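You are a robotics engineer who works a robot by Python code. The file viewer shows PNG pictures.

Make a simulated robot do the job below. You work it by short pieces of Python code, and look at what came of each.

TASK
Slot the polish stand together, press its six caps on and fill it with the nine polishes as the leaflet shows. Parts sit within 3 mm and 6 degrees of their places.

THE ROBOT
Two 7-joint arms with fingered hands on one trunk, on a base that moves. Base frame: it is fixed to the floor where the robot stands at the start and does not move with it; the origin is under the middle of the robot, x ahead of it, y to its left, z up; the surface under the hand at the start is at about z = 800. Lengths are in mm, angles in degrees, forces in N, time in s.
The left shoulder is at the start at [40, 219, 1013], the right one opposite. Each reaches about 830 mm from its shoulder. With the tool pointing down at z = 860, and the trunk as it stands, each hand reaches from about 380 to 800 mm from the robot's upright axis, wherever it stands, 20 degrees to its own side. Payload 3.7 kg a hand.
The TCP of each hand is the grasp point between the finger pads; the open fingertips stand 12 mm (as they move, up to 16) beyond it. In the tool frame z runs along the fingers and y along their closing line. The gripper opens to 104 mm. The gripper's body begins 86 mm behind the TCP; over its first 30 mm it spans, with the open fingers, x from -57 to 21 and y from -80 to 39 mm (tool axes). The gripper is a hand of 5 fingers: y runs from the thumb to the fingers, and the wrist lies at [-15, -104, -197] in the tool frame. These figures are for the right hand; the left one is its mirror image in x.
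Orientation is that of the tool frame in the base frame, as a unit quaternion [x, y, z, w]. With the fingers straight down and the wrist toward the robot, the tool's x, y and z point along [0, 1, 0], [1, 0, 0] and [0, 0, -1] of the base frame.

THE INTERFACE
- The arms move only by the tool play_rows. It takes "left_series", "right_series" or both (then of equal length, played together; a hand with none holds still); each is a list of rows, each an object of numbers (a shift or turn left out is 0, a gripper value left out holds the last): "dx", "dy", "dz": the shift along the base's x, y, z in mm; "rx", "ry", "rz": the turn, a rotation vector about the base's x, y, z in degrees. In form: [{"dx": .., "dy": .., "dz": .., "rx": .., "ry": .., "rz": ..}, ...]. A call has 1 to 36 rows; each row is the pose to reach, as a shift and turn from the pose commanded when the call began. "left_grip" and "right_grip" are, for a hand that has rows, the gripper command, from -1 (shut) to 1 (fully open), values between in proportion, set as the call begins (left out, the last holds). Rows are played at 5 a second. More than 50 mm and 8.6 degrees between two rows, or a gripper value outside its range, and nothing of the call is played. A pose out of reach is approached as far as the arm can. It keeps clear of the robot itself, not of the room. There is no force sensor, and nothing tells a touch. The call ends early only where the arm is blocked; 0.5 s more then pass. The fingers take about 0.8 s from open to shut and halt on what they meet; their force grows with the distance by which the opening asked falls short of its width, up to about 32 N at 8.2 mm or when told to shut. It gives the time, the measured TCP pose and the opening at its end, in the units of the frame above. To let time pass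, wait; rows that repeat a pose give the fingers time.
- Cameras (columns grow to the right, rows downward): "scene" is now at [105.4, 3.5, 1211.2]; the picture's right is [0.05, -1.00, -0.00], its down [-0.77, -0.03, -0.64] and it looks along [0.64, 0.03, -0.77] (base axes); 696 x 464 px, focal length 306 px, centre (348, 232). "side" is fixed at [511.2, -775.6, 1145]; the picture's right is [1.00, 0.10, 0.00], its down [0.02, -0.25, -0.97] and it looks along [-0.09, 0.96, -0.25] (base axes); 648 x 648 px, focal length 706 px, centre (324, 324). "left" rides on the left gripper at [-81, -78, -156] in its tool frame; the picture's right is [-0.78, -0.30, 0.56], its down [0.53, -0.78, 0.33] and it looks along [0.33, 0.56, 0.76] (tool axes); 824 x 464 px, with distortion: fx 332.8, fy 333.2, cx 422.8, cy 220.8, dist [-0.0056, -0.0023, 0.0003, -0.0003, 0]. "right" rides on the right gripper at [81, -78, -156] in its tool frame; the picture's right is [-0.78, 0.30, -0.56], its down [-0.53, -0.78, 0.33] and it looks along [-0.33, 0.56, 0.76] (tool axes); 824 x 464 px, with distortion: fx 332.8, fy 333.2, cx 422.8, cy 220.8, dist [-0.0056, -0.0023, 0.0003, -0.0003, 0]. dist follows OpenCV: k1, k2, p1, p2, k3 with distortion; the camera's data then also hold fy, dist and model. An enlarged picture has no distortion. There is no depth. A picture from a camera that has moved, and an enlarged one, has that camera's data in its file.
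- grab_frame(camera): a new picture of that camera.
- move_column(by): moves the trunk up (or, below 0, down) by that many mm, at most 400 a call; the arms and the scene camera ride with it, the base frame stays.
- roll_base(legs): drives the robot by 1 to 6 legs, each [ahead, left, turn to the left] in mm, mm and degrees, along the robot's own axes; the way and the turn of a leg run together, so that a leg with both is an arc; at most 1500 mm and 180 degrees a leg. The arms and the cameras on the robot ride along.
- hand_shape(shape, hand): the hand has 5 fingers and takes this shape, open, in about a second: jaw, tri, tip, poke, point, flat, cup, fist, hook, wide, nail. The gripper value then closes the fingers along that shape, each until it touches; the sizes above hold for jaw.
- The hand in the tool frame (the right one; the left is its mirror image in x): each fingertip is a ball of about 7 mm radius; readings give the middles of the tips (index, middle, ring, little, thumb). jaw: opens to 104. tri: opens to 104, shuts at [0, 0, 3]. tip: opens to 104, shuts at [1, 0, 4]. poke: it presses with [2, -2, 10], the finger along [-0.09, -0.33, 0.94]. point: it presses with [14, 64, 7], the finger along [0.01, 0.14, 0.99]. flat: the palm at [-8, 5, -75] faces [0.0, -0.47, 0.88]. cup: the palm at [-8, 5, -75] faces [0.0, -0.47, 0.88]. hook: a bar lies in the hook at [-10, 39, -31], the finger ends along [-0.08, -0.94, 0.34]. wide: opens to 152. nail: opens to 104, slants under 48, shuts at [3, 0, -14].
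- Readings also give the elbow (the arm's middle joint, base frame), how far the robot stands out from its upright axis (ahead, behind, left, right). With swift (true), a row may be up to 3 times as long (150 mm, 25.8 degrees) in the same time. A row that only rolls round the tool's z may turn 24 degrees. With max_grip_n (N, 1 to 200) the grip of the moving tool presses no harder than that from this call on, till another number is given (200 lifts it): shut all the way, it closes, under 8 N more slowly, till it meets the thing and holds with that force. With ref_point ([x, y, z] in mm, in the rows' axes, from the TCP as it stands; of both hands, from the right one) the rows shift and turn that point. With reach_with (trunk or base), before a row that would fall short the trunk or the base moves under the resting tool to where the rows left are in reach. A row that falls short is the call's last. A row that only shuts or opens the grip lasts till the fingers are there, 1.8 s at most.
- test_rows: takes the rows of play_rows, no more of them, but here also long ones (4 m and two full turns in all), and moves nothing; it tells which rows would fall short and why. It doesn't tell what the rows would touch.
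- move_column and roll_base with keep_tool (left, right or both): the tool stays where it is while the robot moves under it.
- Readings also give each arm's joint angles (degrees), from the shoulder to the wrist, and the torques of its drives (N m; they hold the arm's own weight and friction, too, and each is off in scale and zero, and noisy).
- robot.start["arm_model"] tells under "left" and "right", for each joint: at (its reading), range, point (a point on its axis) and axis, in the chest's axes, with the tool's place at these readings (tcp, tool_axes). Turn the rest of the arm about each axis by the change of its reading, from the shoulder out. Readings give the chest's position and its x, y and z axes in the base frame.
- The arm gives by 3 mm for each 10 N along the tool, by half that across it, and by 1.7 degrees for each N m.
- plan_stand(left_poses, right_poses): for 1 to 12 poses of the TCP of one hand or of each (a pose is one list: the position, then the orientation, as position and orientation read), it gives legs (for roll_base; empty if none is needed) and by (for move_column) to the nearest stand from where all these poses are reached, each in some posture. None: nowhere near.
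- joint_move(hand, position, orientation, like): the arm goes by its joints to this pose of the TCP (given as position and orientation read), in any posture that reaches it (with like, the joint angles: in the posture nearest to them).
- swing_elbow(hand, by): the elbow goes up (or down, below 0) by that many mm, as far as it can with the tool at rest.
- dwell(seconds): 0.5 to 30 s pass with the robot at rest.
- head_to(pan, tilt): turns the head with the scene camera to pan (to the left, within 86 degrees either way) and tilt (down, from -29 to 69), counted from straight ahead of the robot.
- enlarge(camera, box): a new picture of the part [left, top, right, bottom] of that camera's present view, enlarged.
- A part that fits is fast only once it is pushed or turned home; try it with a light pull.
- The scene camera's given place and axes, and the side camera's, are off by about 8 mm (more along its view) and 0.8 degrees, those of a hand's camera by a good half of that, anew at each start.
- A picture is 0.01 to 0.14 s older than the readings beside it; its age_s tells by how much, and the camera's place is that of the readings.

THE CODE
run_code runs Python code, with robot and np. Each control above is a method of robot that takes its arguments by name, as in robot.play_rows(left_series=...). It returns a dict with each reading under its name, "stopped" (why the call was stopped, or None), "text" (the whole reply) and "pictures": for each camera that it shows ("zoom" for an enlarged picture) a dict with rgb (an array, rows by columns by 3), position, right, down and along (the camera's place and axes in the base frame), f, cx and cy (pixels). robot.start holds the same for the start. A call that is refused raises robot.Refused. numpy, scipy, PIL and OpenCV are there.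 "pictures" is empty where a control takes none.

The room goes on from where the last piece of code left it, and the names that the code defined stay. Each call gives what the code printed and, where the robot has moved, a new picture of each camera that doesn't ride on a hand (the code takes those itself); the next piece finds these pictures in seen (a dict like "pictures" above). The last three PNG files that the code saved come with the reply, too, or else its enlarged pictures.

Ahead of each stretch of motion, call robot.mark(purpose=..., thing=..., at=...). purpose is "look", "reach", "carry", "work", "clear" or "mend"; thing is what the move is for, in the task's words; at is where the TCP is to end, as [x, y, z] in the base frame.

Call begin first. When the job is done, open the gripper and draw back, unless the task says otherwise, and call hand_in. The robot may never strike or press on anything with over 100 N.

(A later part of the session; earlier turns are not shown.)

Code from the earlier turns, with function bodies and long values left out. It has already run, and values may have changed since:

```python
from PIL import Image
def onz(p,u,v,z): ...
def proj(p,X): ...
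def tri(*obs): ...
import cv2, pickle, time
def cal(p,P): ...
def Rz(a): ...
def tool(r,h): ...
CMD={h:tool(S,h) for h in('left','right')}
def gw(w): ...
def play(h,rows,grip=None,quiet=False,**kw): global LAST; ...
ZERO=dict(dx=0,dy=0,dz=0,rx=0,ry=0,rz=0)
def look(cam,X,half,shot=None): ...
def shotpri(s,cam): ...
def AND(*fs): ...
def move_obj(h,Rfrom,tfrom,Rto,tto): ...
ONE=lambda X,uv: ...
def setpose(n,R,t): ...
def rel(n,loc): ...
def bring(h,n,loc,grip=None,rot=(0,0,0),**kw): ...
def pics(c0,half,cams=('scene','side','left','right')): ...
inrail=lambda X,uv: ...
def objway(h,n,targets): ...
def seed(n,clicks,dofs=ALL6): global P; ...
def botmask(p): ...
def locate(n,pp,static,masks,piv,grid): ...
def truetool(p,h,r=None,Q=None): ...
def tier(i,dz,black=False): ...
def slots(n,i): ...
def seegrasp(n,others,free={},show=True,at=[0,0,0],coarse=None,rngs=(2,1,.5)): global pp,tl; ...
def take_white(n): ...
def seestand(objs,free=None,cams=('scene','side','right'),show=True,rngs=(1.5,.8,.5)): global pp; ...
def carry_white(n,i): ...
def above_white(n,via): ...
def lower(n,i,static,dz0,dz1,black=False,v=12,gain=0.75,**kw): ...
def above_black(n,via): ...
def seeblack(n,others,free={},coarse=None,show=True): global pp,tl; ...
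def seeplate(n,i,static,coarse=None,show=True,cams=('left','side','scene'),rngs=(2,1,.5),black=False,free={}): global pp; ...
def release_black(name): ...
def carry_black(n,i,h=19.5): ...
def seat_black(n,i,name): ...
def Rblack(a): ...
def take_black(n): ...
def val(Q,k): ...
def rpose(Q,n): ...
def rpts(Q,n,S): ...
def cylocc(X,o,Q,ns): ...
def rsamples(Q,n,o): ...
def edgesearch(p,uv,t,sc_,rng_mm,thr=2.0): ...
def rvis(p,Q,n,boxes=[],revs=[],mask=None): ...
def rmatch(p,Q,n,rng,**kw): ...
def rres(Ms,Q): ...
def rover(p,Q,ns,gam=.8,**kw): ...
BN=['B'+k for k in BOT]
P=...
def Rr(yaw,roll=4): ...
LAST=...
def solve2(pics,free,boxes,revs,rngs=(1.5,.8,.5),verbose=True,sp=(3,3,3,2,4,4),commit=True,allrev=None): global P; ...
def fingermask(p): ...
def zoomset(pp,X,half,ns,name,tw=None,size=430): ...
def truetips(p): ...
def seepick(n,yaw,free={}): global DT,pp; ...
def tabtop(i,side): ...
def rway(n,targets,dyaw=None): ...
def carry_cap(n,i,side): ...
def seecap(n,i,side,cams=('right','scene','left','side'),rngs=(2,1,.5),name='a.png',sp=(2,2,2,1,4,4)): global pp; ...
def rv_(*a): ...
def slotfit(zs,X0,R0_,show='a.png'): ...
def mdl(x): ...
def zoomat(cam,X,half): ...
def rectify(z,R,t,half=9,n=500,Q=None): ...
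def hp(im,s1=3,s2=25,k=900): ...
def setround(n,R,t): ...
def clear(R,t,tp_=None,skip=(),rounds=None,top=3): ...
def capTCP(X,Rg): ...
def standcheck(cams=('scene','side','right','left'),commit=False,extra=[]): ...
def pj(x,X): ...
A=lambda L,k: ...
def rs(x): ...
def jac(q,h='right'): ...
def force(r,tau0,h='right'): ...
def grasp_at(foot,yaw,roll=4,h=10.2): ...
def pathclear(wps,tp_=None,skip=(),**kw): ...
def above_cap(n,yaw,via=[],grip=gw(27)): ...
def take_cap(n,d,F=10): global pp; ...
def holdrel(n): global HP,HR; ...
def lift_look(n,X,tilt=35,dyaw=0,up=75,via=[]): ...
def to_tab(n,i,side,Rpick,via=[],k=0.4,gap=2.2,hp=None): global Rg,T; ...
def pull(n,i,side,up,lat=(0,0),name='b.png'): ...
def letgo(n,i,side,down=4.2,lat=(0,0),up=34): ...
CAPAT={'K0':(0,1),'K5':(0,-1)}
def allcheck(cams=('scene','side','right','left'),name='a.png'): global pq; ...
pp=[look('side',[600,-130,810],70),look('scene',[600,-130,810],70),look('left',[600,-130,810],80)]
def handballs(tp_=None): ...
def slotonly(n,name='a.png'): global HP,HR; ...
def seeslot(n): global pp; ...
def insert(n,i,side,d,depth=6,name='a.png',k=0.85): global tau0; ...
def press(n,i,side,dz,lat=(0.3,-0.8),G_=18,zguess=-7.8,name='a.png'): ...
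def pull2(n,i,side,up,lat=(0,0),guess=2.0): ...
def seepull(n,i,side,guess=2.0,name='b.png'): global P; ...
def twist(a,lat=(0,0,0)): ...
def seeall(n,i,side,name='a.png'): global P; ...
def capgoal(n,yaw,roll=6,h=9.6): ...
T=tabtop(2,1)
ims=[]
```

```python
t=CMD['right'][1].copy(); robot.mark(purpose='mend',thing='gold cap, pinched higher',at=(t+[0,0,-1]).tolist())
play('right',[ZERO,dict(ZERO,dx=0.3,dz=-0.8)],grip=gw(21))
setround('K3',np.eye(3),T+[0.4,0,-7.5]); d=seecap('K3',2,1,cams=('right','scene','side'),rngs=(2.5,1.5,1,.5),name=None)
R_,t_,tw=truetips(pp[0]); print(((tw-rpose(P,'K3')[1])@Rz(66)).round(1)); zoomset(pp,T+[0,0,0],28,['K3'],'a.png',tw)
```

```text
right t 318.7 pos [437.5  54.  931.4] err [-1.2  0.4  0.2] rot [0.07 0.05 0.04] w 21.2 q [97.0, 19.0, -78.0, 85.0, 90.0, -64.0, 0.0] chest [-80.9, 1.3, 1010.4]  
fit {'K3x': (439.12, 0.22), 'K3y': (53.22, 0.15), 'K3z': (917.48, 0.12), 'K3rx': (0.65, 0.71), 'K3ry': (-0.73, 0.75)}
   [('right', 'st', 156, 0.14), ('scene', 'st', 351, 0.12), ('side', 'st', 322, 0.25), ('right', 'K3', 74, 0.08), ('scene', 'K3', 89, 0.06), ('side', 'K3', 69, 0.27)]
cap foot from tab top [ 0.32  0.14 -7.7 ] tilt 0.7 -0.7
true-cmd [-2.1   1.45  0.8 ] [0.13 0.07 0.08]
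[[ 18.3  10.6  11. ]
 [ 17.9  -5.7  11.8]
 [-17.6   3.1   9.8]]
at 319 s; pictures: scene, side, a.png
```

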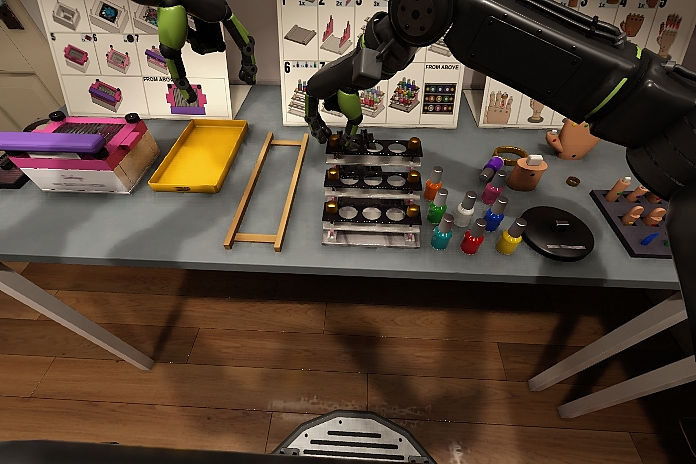

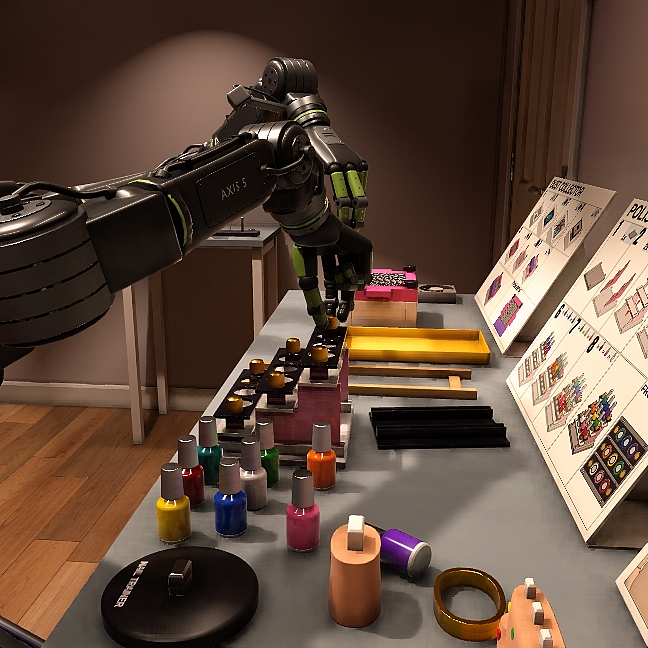

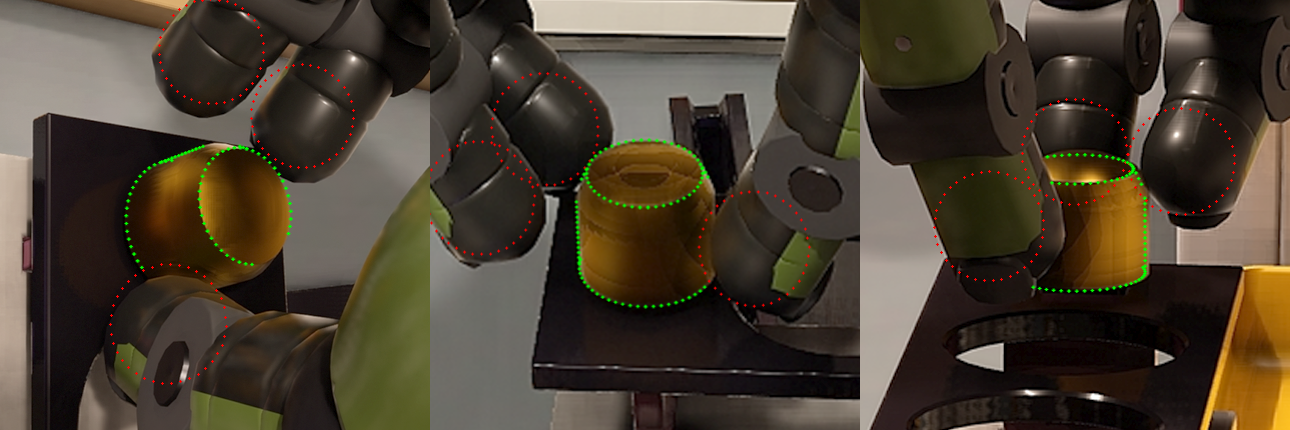

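```python
tau0=np.array(LAST['right_joint torques'])
play('right',[dict(ZERO,dx=1.5,dy=-0.9,dz=1.3)]*2,grip=gw(21))
play('right',[ZERO],grip=-1,max_grip_n=16); print(LAST['right_fingertips'])
setround('K3',np.eye(3),T+[0.4,0,-7.6]); d=seecap('K3',2,1,cams=('right','scene','side'),rngs=(2,1,.5),name='b.png')
d=press('K3',2,1,10,lat=(0.8,-0.7),G_=16,zguess=-8.4)
```

```text
right t 319.3 pos [438.7  52.3 933. ] err [-1.5 -0.4  0.5] rot [0.09 0.16 0.05] w 21.9 q [97.0, 19.0, -78.0, 84.0, 91.0, -64.0, -0.0] chest [-80.9, 1.2, 1010.4]  
right t 320.6 pos [439.   52.3 933.5] err [-1.2 -0.4  1. ] rot [0.07 0.05 0.04] w 12.3 q [97.0, 19.0, -78.0, 84.0, 91.0, -64.0, -0.0] chest [-80.8, 1.2, 1010.4]  
[[9.7, 11.4, 3.7], [-8.3, 11.2, 2.8], [-25.1, -7.0, -60.9], [-35.7, -8.3, -65.6], [-0.3, -12.4, 2.2]]
fit {'K3x': (438.59, 0.25), 'K3y': (53.15, 0.18), 'K3z': (918.06, 0.14), 'K3rx': (-4.1, 1.05), 'K3ry': (2.3, 0.91)}
   [('right', 'st', 155, 0.13), ('scene', 'st', 355, 0.13), ('side', 'st', 332, 0.34), ('right', 'K3', 59, 0.05), ('scene', 'K3', 60, 0.09), ('side', 'K3', 53, 0.28)]
cap foot from tab top [-0.21  0.06 -7.12] tilt -4.1 2.3
right t 322.3 pos [440.6  53.  930.2] err [-0.4  1.   7.7] rot [ 0.34 -0.36 -0.08] w 11.5 q [96.0, 20.0, -78.0, 85.0, 90.0, -64.0, -1.0] chest [-83.4, 0.8, 1009.4]  
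force [  0.4  -0.4 -11.1] [[10.6, 11.4, 4.1], [-8.9, 10.1, 1.1], [-25.4, -5.2, -64.4], [-36.8, -5.7, -70.1], [-0.3, -12.4, 2.2]]
fit {'K3x': (438.9, 0.2), 'K3y': (53.36, 0.19), 'K3z': (916.32, 0.14), 'K3rx': (-1.45, 0.95), 'K3ry': (1.33, 0.77)}
   [('right', 'st', 159, 0.15), ('scene', 'st', 352, 0.15), ('side', 'st', 312, 0.34), ('right', 'K3', 62, 0.06), ('scene', 'K3', 67, 0.08), ('side', 'K3', 47, 0.28)]
cap foot from tab top [ 0.1   0.27 -8.87] tilt -1.5 1.3
at 322 s; pictures: scene, side, b.png, a.png
```

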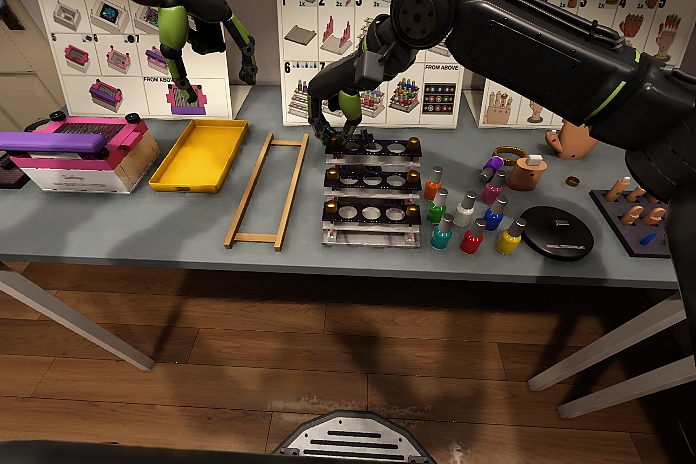

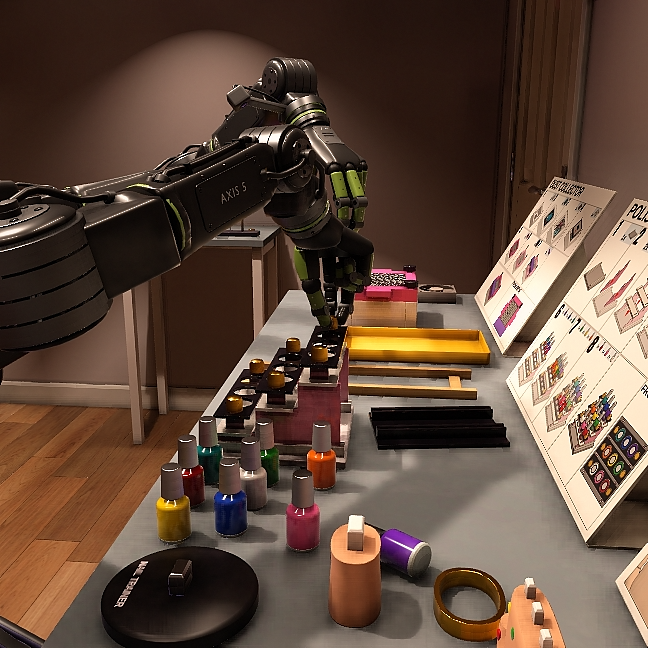

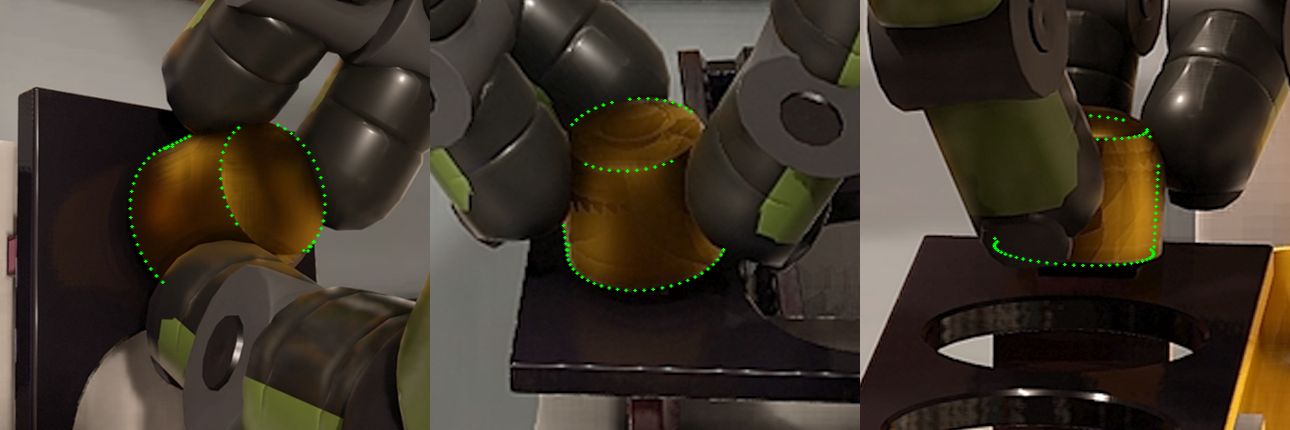

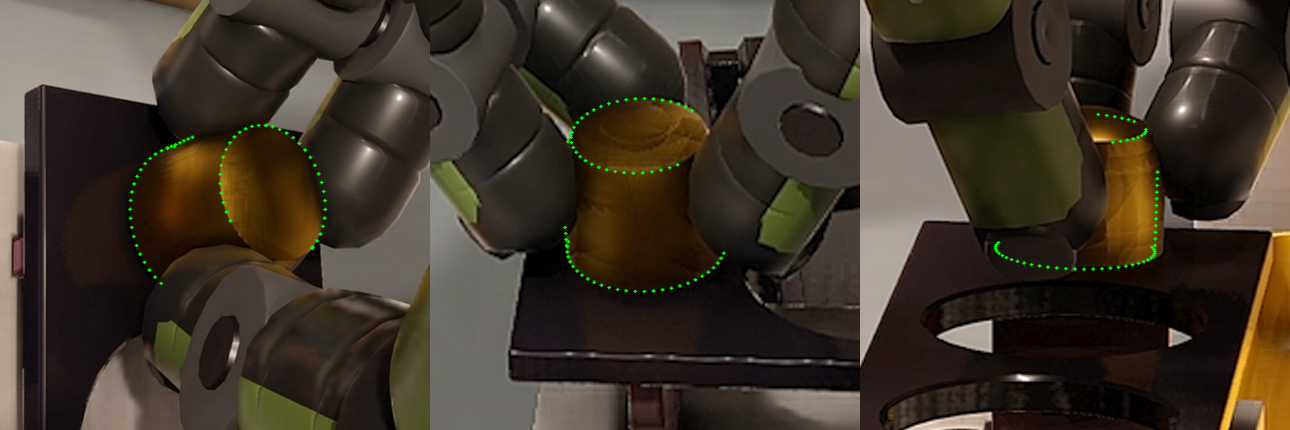

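```python
pull2('K3',2,1,11.3,lat=(-1.0,0.4))
```

```text
right t 323.8 pos [439.7  52.  934. ] err [-0.3 -0.4  0.2] rot [ 0.07  0.05 -0.07] w 10.8 q [96.0, 19.0, -78.0, 85.0, 90.0, -65.0, -0.0] chest [-81.9, 2.1, 1009.6]  
force [-0.7 -0.4  1.8]
cap moved [0.09 0.51 2.04] tilt -0.6 0.1 | tab [-0.06  0.73  2.  ] | plates [np.float64(1.34), np.float64(1.63), np.float64(2.05)]
at 324 s; pictures: scene, side, b.png
```

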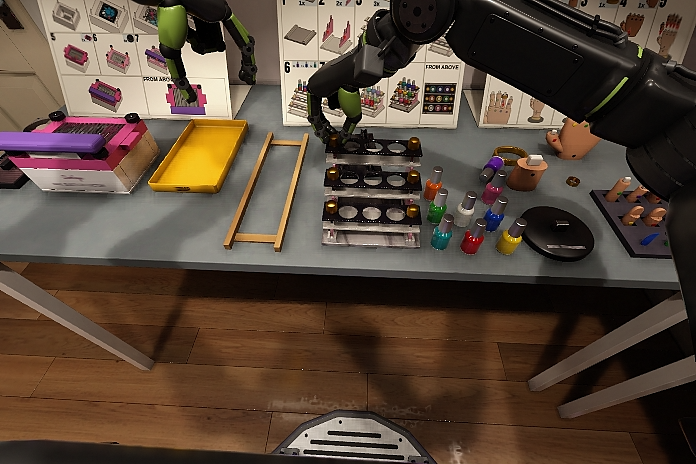

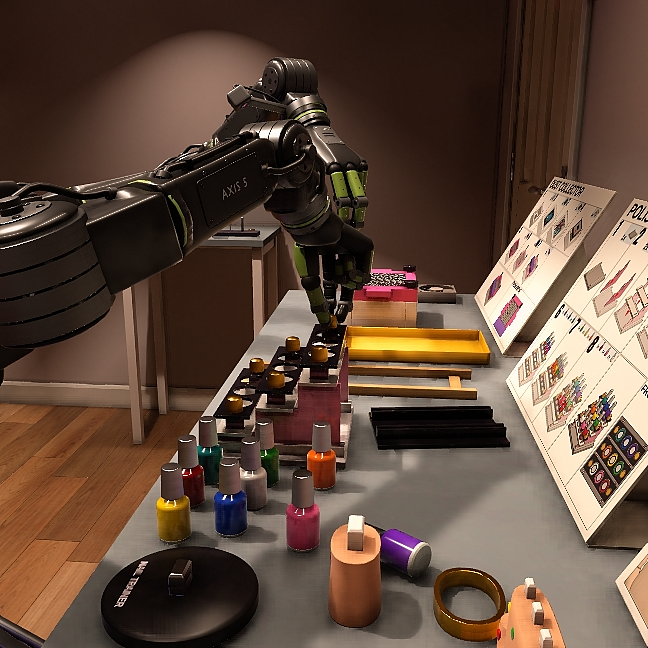

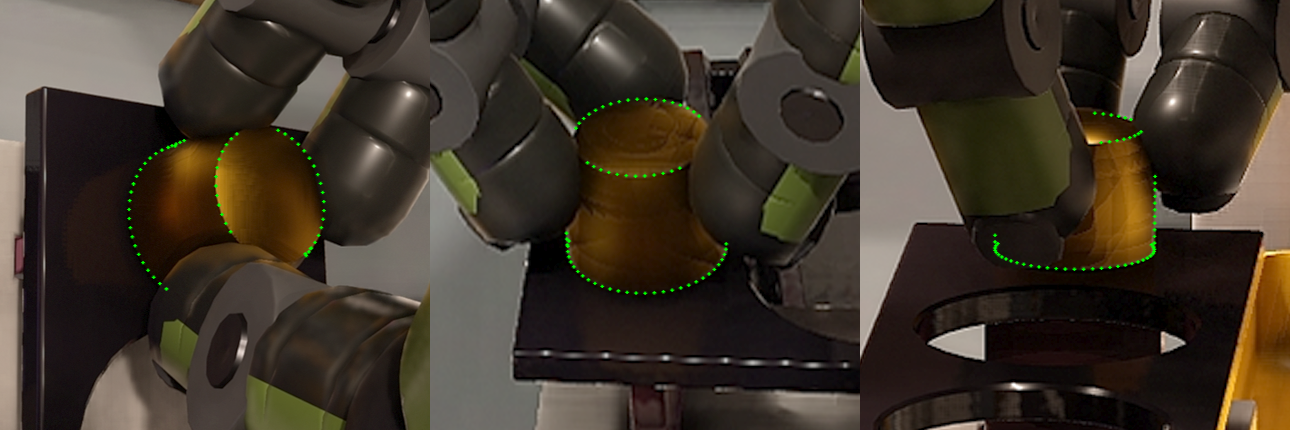

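```python
letgo('K3',2,1,down=3.8,lat=(0,-0.3),up=30)
allcheck(name='c.png'); allcheck(name='c.png')
```

```text
right t 324.9 pos [439.8  53.  931.1] err [-0.2  0.9  1.1] rot [ 0.16 -0.08 -0.06] w 10.4 q [96.0, 19.0, -78.0, 85.0, 90.0, -64.0, -0.0] chest [-82.2, 2.0, 1009.7]  
force [-0.4 -0.  -2.1]
right t 326.9 pos [436.6  49.9 960.9] err [-1.4 -2.2  0.9] rot [ 0.07  0.05 -0.07] w 27.2 q [99.0, 19.0, -77.0, 83.0, 93.0, -67.0, -1.0] chest [-81.8, 2.2, 1011.5]  
pL off (base axes) [ 0.48 -0.5  -0.  ] rot [-0.34 -0.01 -0.11]
pR off (base axes) [ 0.35  0.04 -0.07] rot [ 0.42 -0.01 -0.14]
s1 off (base axes) [ 0.01  0.05 -0.12] rot [-0.02  0.03 -0.12]
s2 off (base axes) [ 0.35 -0.13 -0.19] rot [-0.07  0.16 -0.37]
s3 off (base axes) [ 0.67 -0.39 -0.14] rot [-0.07  0.24 -0.18]
K0 [ 0.1  -0.01 -7.76] z 857.56 tilt -0.2 -0.2
K5 [-0.03  0.01 -8.8 ] z 856.45 tilt 0.7 -0.2
K1 [-0.06 -0.1  -8.93] z 886.39 tilt -0.2 -0.3
K2 [ 0.03  0.03 -8.79] z 886.47 tilt 0.6 -0.5
K4 [-0.03  0.03 -8.77] z 916.48 tilt 0.5 -0.3
K3 [-0.05 -0.07 -8.88] z 916.46 tilt 0.1 -0.2
pL off (base axes) [ 0.54 -0.48 -0.06] rot [-0.32 -0.02 -0.13]
pR off (base axes) [ 0.34  0.07 -0.07] rot [ 0.45  0.01 -0.15]
s1 off (base axes) [ 0.03  0.04 -0.12] rot [-0.02 -0.12 -0.13]
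s2 off (base axes) [ 0.39 -0.13 -0.2 ] rot [-0.09  0.32 -0.38]
s3 off (base axes) [ 0.71 -0.4  -0.13] rot [-0.08  0.29 -0.19]
K0 [ 0.09 -0.02 -7.69] z 857.56 tilt -0.2 -0.2
K5 [ 0.   -0.   -8.82] z 856.45 tilt 0.7 -0.2
K1 [-0.06 -0.09 -8.86] z 886.41 tilt -0.1 -0.4
K2 [ 0.04  0.05 -8.79] z 886.47 tilt 0.6 -0.4
K4 [-0.    0.09 -8.75] z 916.5 tilt 0.6 -0.3
K3 [-0.03 -0.04 -8.82] z 916.46 tilt 0.0 -0.3
at 327 s; pictures: scene, side, c.png
```

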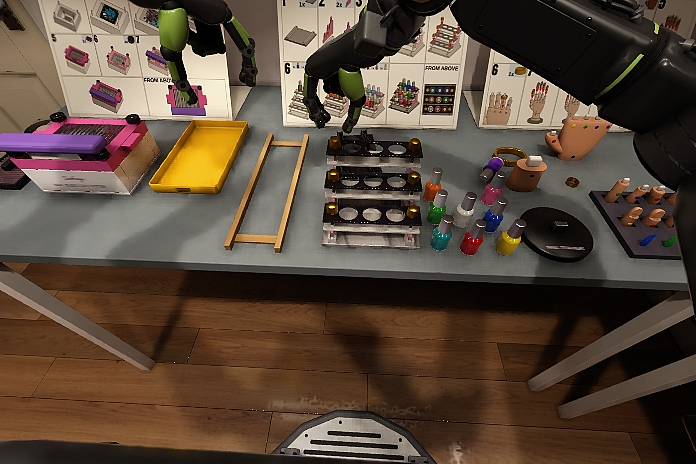

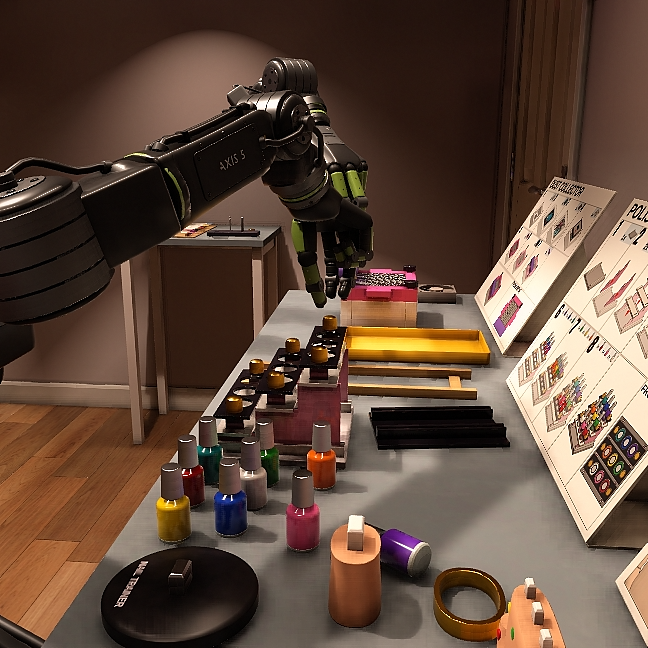

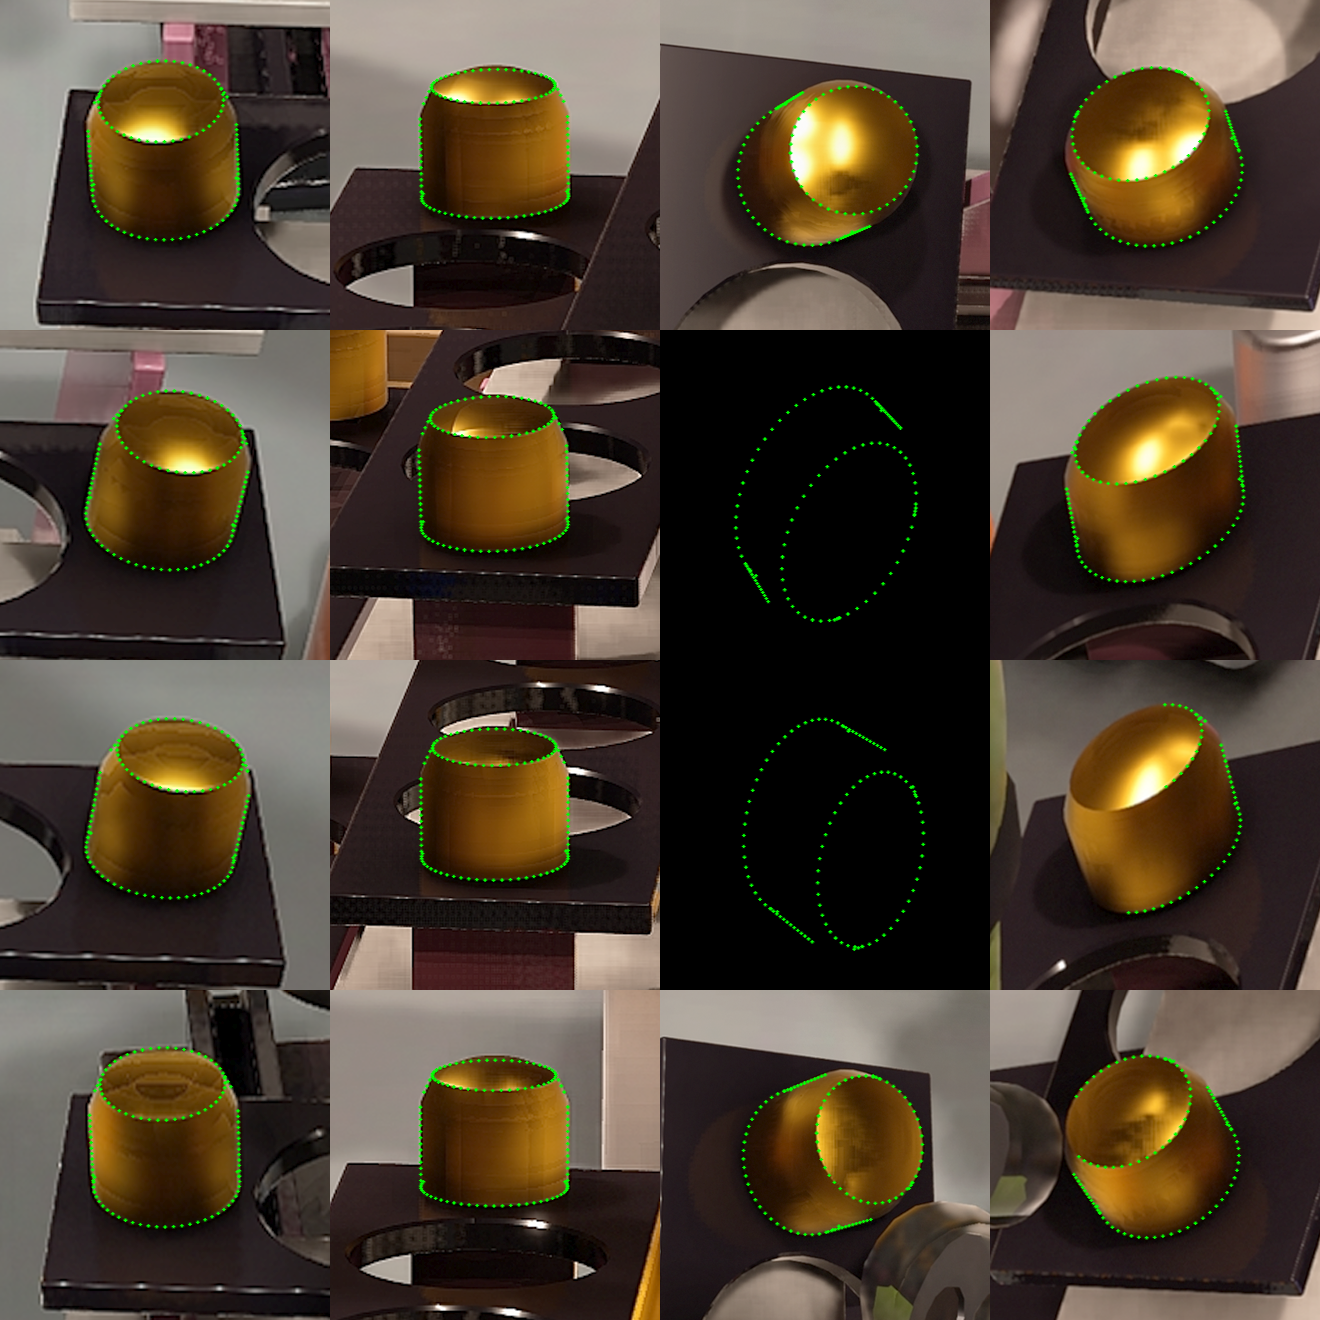

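```python
ps=[look('scene',[500,-290,820],110),look('side',[500,-290,820],100)]
Image.fromarray((255*(ps[0]['rgb']/255.)**0.7).astype(np.uint8)).save('a.png'); Image.fromarray((255*(ps[1]['rgb']/255.)**0.7).astype(np.uint8)).save('b.png'); print([p['rgb'].shape for p in ps])
```

```text
[(667, 728, 3), (1276, 1535, 3)]
at 327 s; pictures: a.png, b.png
```

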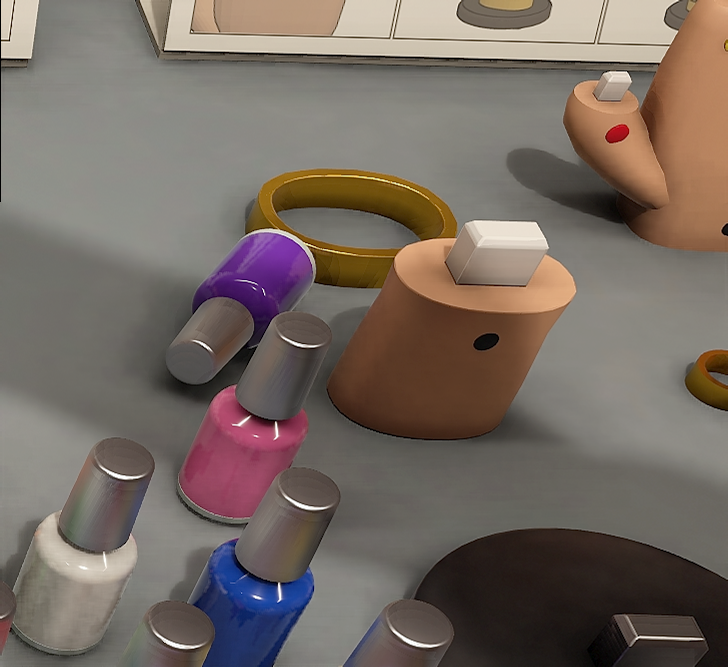

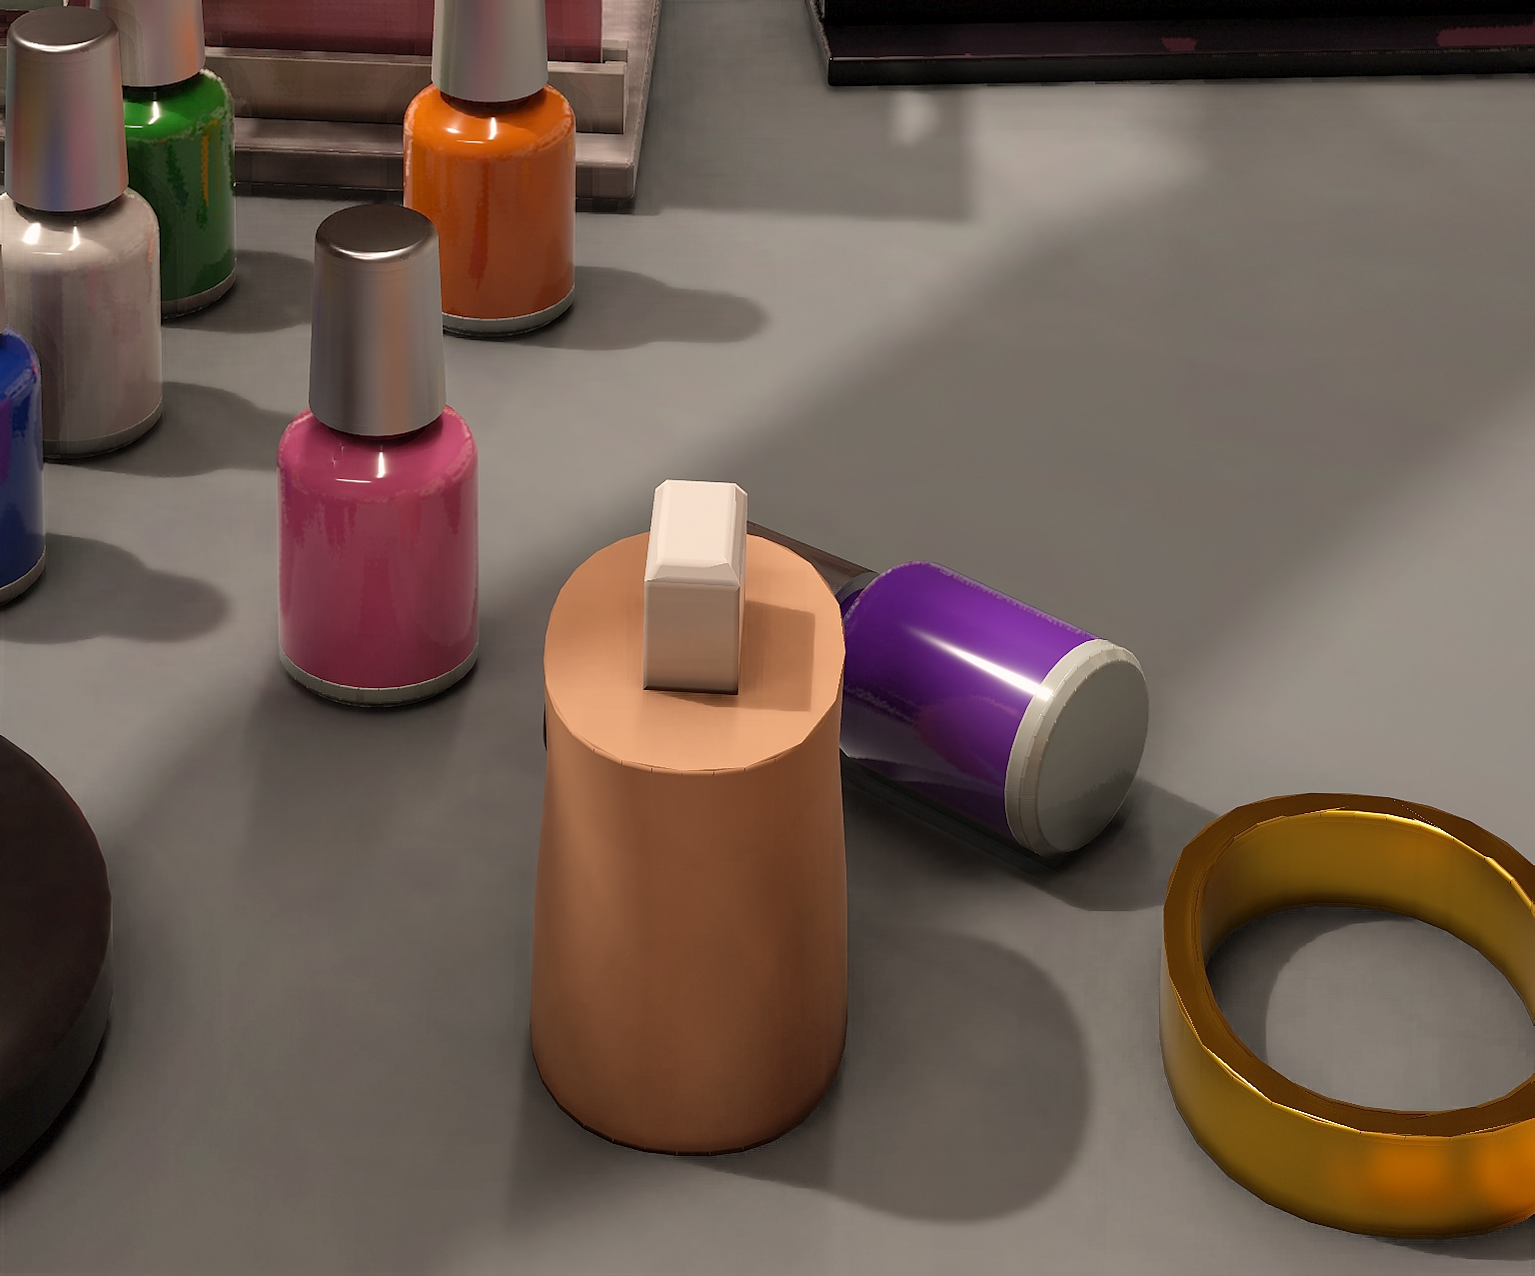

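```python
qs=[cal(p,P) for p in ps]
top=onz(qs[0],192,361,814.3); bot=onz(qs[1],1094,751,814.3); print(top,bot,np.linalg.norm(top-bot))
ax=(top-bot)/np.linalg.norm(top-bot); xx=np.cross(ax,[0,0,1]); Rb=np.stack([xx,np.cross(ax,xx),ax],1)
setround('Bpurple',Rb,bot+ax*1.1)
solve2(ps,{'Bpurple':['x','y','z','rx','ry']},[],['Bpink','Bwhite','Bblue','Borange'],rngs=(2,1,.6),sp=(2,2,.5,1,2,2))
Rb,tb_=rpose(P,'Bpurple'); print('axis',Rb[:,2].round(3),'az',np.degrees(np.arctan2(Rb[1,2],Rb[0,2])).round(1),'foot',tb_.round(1),'grip',(tb_+Rb[:,2]*53.5).round(1))
Image.fromarray(np.hstack([cv2.resize(rover(p,P,['Bpurple','Bpink'],gam=.7,boxes=[],revs=BN),(800,700)) for p in ps])).save('a.png')
print('arm piece: peg top',tri((qs[0],504,233),(qs[1],696,522)))
for uv in((330,390),(420,438),(495,425)): print(onz(qs[0],*uv,800).round())
for uv in((531,1040),(847,1030),(695,1154)): print(onz(qs[1],*uv,800).round())
for uv in((1163,1040),(1400,1235)): print('ring',onz(qs[1],*uv,800).round())
```

```text
[ 490.14 -233.54  814.3 ] [ 543.09 -273.26  814.3 ] 66.1935483351383
fit {'Bpurplex': (541.99, 0.08), 'Bpurpley': (-273.58, 0.15), 'Bpurplez': (814.12, 0.11), 'Bpurplerx': (-54.66, 0.23), 'Bpurplery': (-71.5, 0.14)}
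   [('scene', 'Bpurple', 253, 0.12), ('scene', 'st', 743, 0.1), ('side', 'Bpurple', 232, 0.09), ('side', 'st', 686, 0.08)]
axis [-0.79  0.61  0.  ] az 142.6 foot [ 542.  -273.6  814.1] grip [ 499.5 -241.1  814.1]
arm piece: peg top (array([ 491.17, -310.65,  867.39]), array([0.1, 0.1]))
[ 495. -285.  800.]
[ 472. -308.  800.]
[ 480. -335.  800.]
[ 472. -321.  800.]
[ 511. -315.  800.]
[ 494. -341.  800.]
ring [ 551. -313.  800.]
ring [ 576. -346.  800.]
at 327 s; pictures: a.png
```

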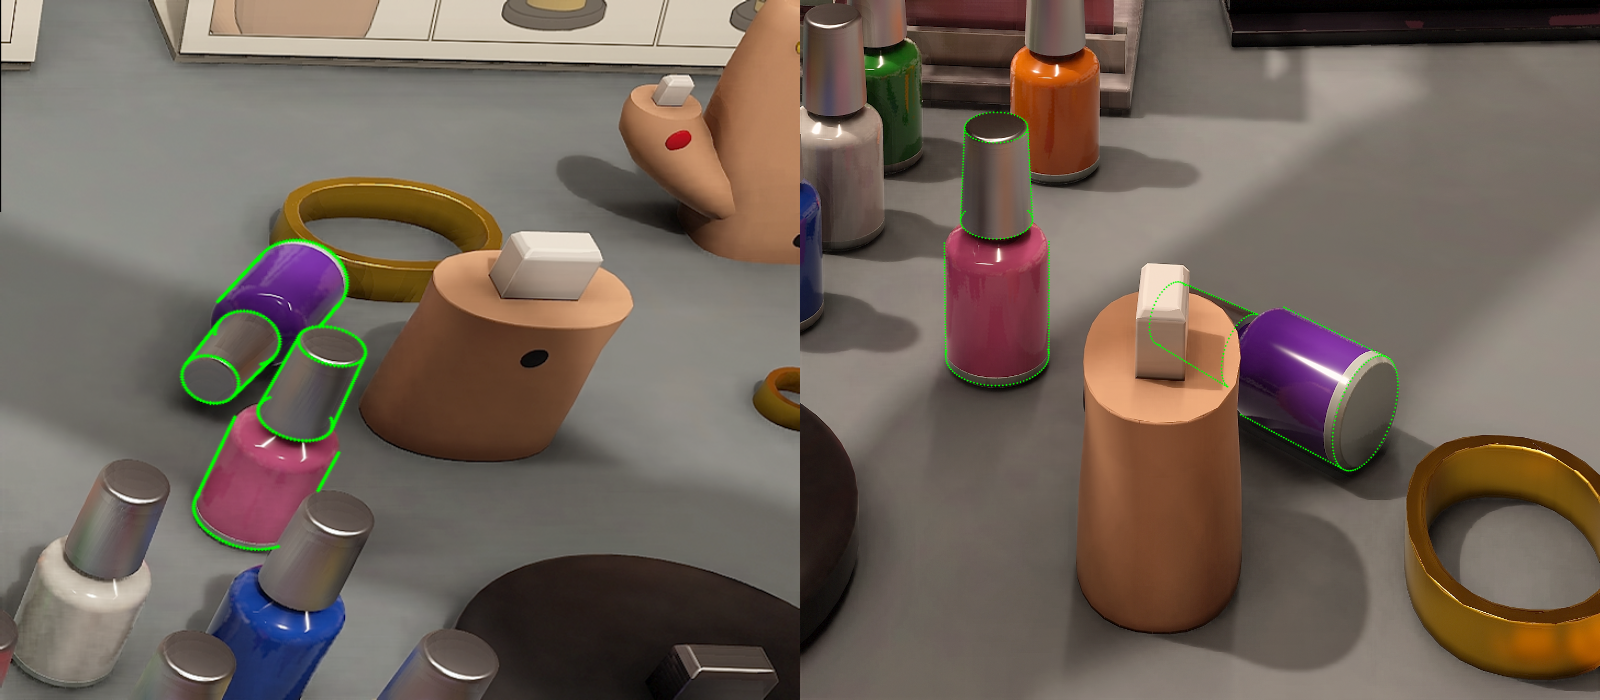

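```python
def drawhand(p,hb,R,t,gam=0.5):
    q=cal(p,P); im=(255*(p['rgb']/255.)**gam).astype(np.uint8).copy(); X=hb[:,:3]@R.T+t; uv=proj(q,X); z=(X-q['position'])@q['along']
    m=np.zeros(im.shape[:2],np.uint8)
    for (u,v),r_,zz in zip(uv,hb[:,3],z): cv2.circle(m,(int(u),int(v)),int(r_*q['f']/zz),255,-1)
    cs,_=cv2.findContours(m,cv2.RETR_LIST,cv2.CHAIN_APPROX_NONE); cv2.drawContours(im,cs,-1,(255,0,0),2); return im
R_,t_=tool(LAST,'right'); Xc=t_+R_@[10,-30,-85]
ph=[look('side',Xc,135),look('scene',Xc,135),look('left',Xc,135)]
ims=[drawhand(p,handballs(),R_,t_) for p in ph]
Image.fromarray(np.hstack([cv2.resize(im,(int(im.shape[1]*800/im.shape[0]),800),interpolation=cv2.INTER_AREA) for im in ims[:2]])).save('a.png'); Image.fromarray(cv2.resize(ims[2],(int(ims[2].shape[1]*900/ims[2].shape[0]),900),interpolation=cv2.INTER_AREA)).save('b.png')
```

```text
at 327 s; pictures: a.png, b.png
```

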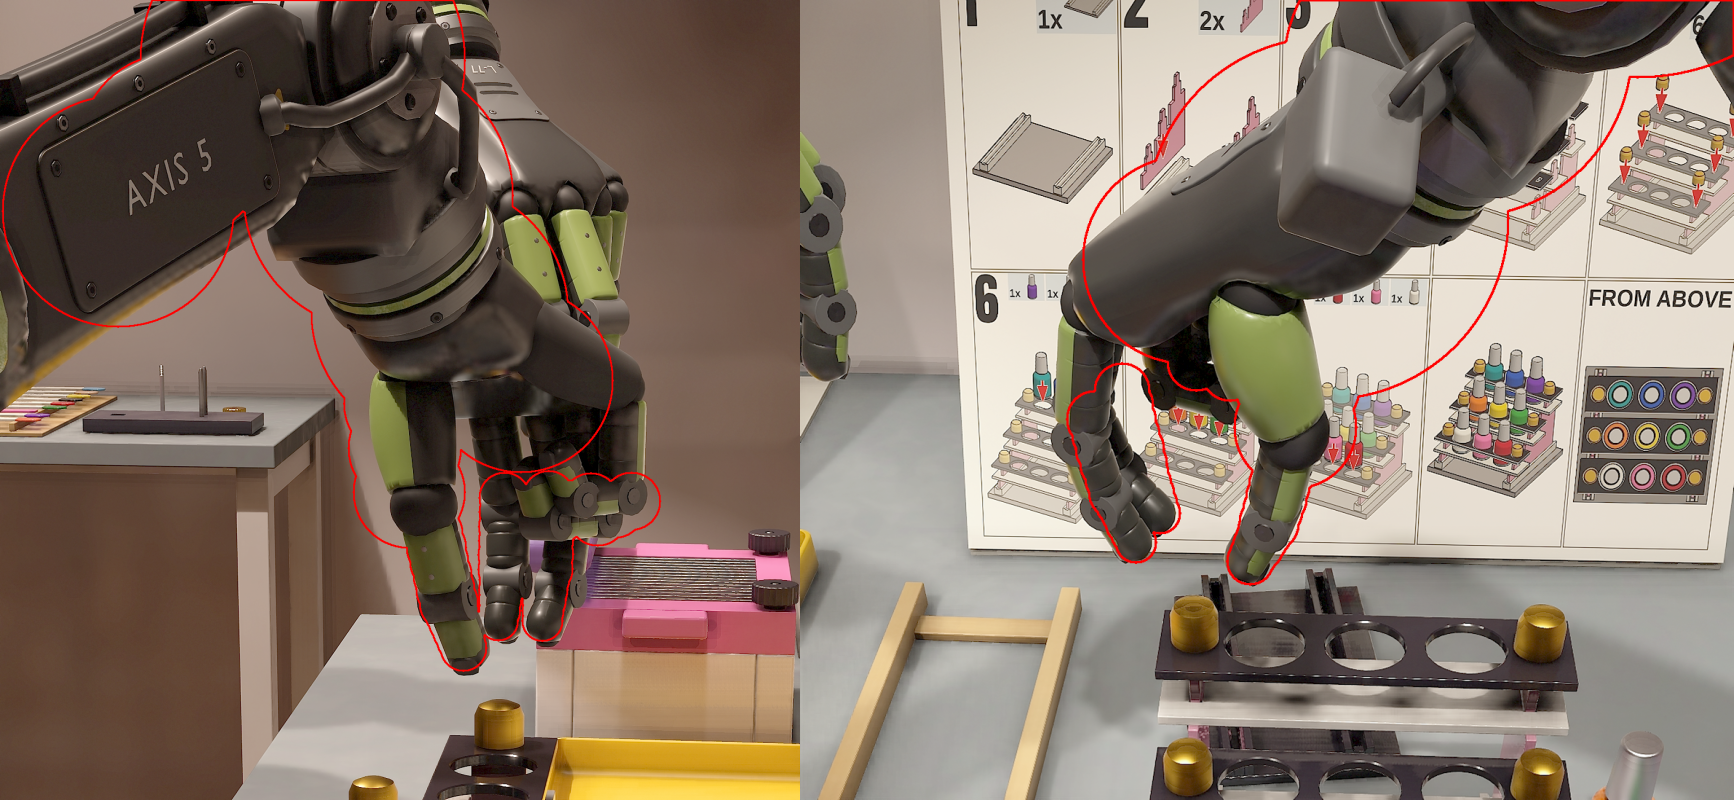

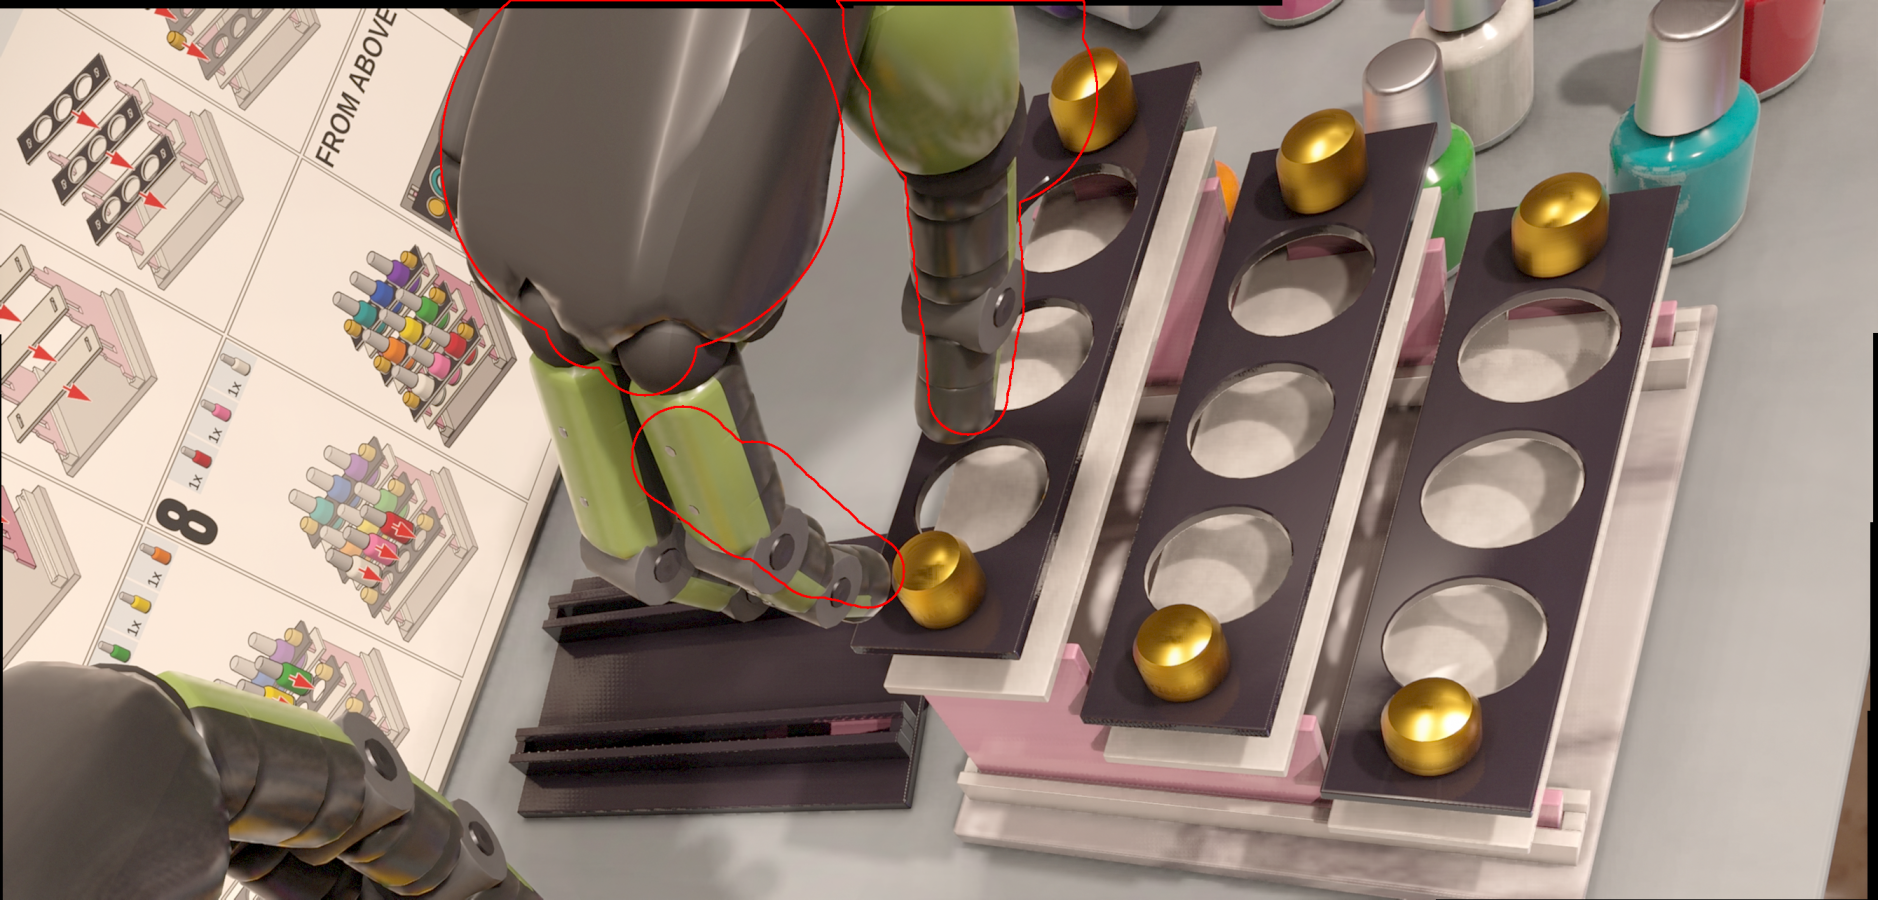

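```python
qh=[cal(p,P) for p in ph]; k0=ph[0]['rgb'].shape[0]/800; k1=ph[1]['rgb'].shape[0]/800; k2=ph[2]['rgb'].shape[0]/900; off=int(ph[0]['rgb'].shape[1]/k0); print(off)
S=lambda u,v:(qh[0],u*k0,v*k0); C=lambda u,v:(qh[1],(u-off)*k1,v*k1); L=lambda u,v:(qh[2],u*k2,v*k2)
for nm,ob in dict(iDIP=(C(1090,503),L(838,592)),iPIP=(C(1067,440),L(782,550)),iMCP=(C(1083,298),L(672,355)),mPIP=(L(665,565),),tIP=(C(1263,531),L(1000,305)),tMCP=(C(1290,438),S(423,505)),tmid=(C(1262,365),S(412,430)),tCMC=(C(1252,300),S(412,370)),cam=(C(1350,150),)).items():
    if len(ob)>1: X,e=tri(*ob); print(nm,(R_.T@(X-t_)).round(1),e)
print(LAST['right_fingertips'])
```

```text
800
iDIP [ 18.4  31.9 -13.4] [0.3 0.3]
iPIP [ 19.5  37.7 -35.9] [0.1 0.1]
iMCP [ 10.3  33.2 -78.1] [1.1 1.1]
tIP [  6.7 -28.7 -16.2] [0.3 0.3]
tMCP [  2.3 -34.9 -49.6] [0.5 0.5]
tmid [  8.2 -27.5 -74. ] [0.4 0.4]
tCMC [  8.4 -23.8 -93.2] [1. 1.]
[[9.0, 20.0, 4.0], [-9.0, 20.4, 3.6], [-25.1, -6.8, -56.0], [-35.9, -8.4, -61.9], [0.1, -20.9, 3.3]]
at 327 s; pictures: none, as the robot has not moved
```

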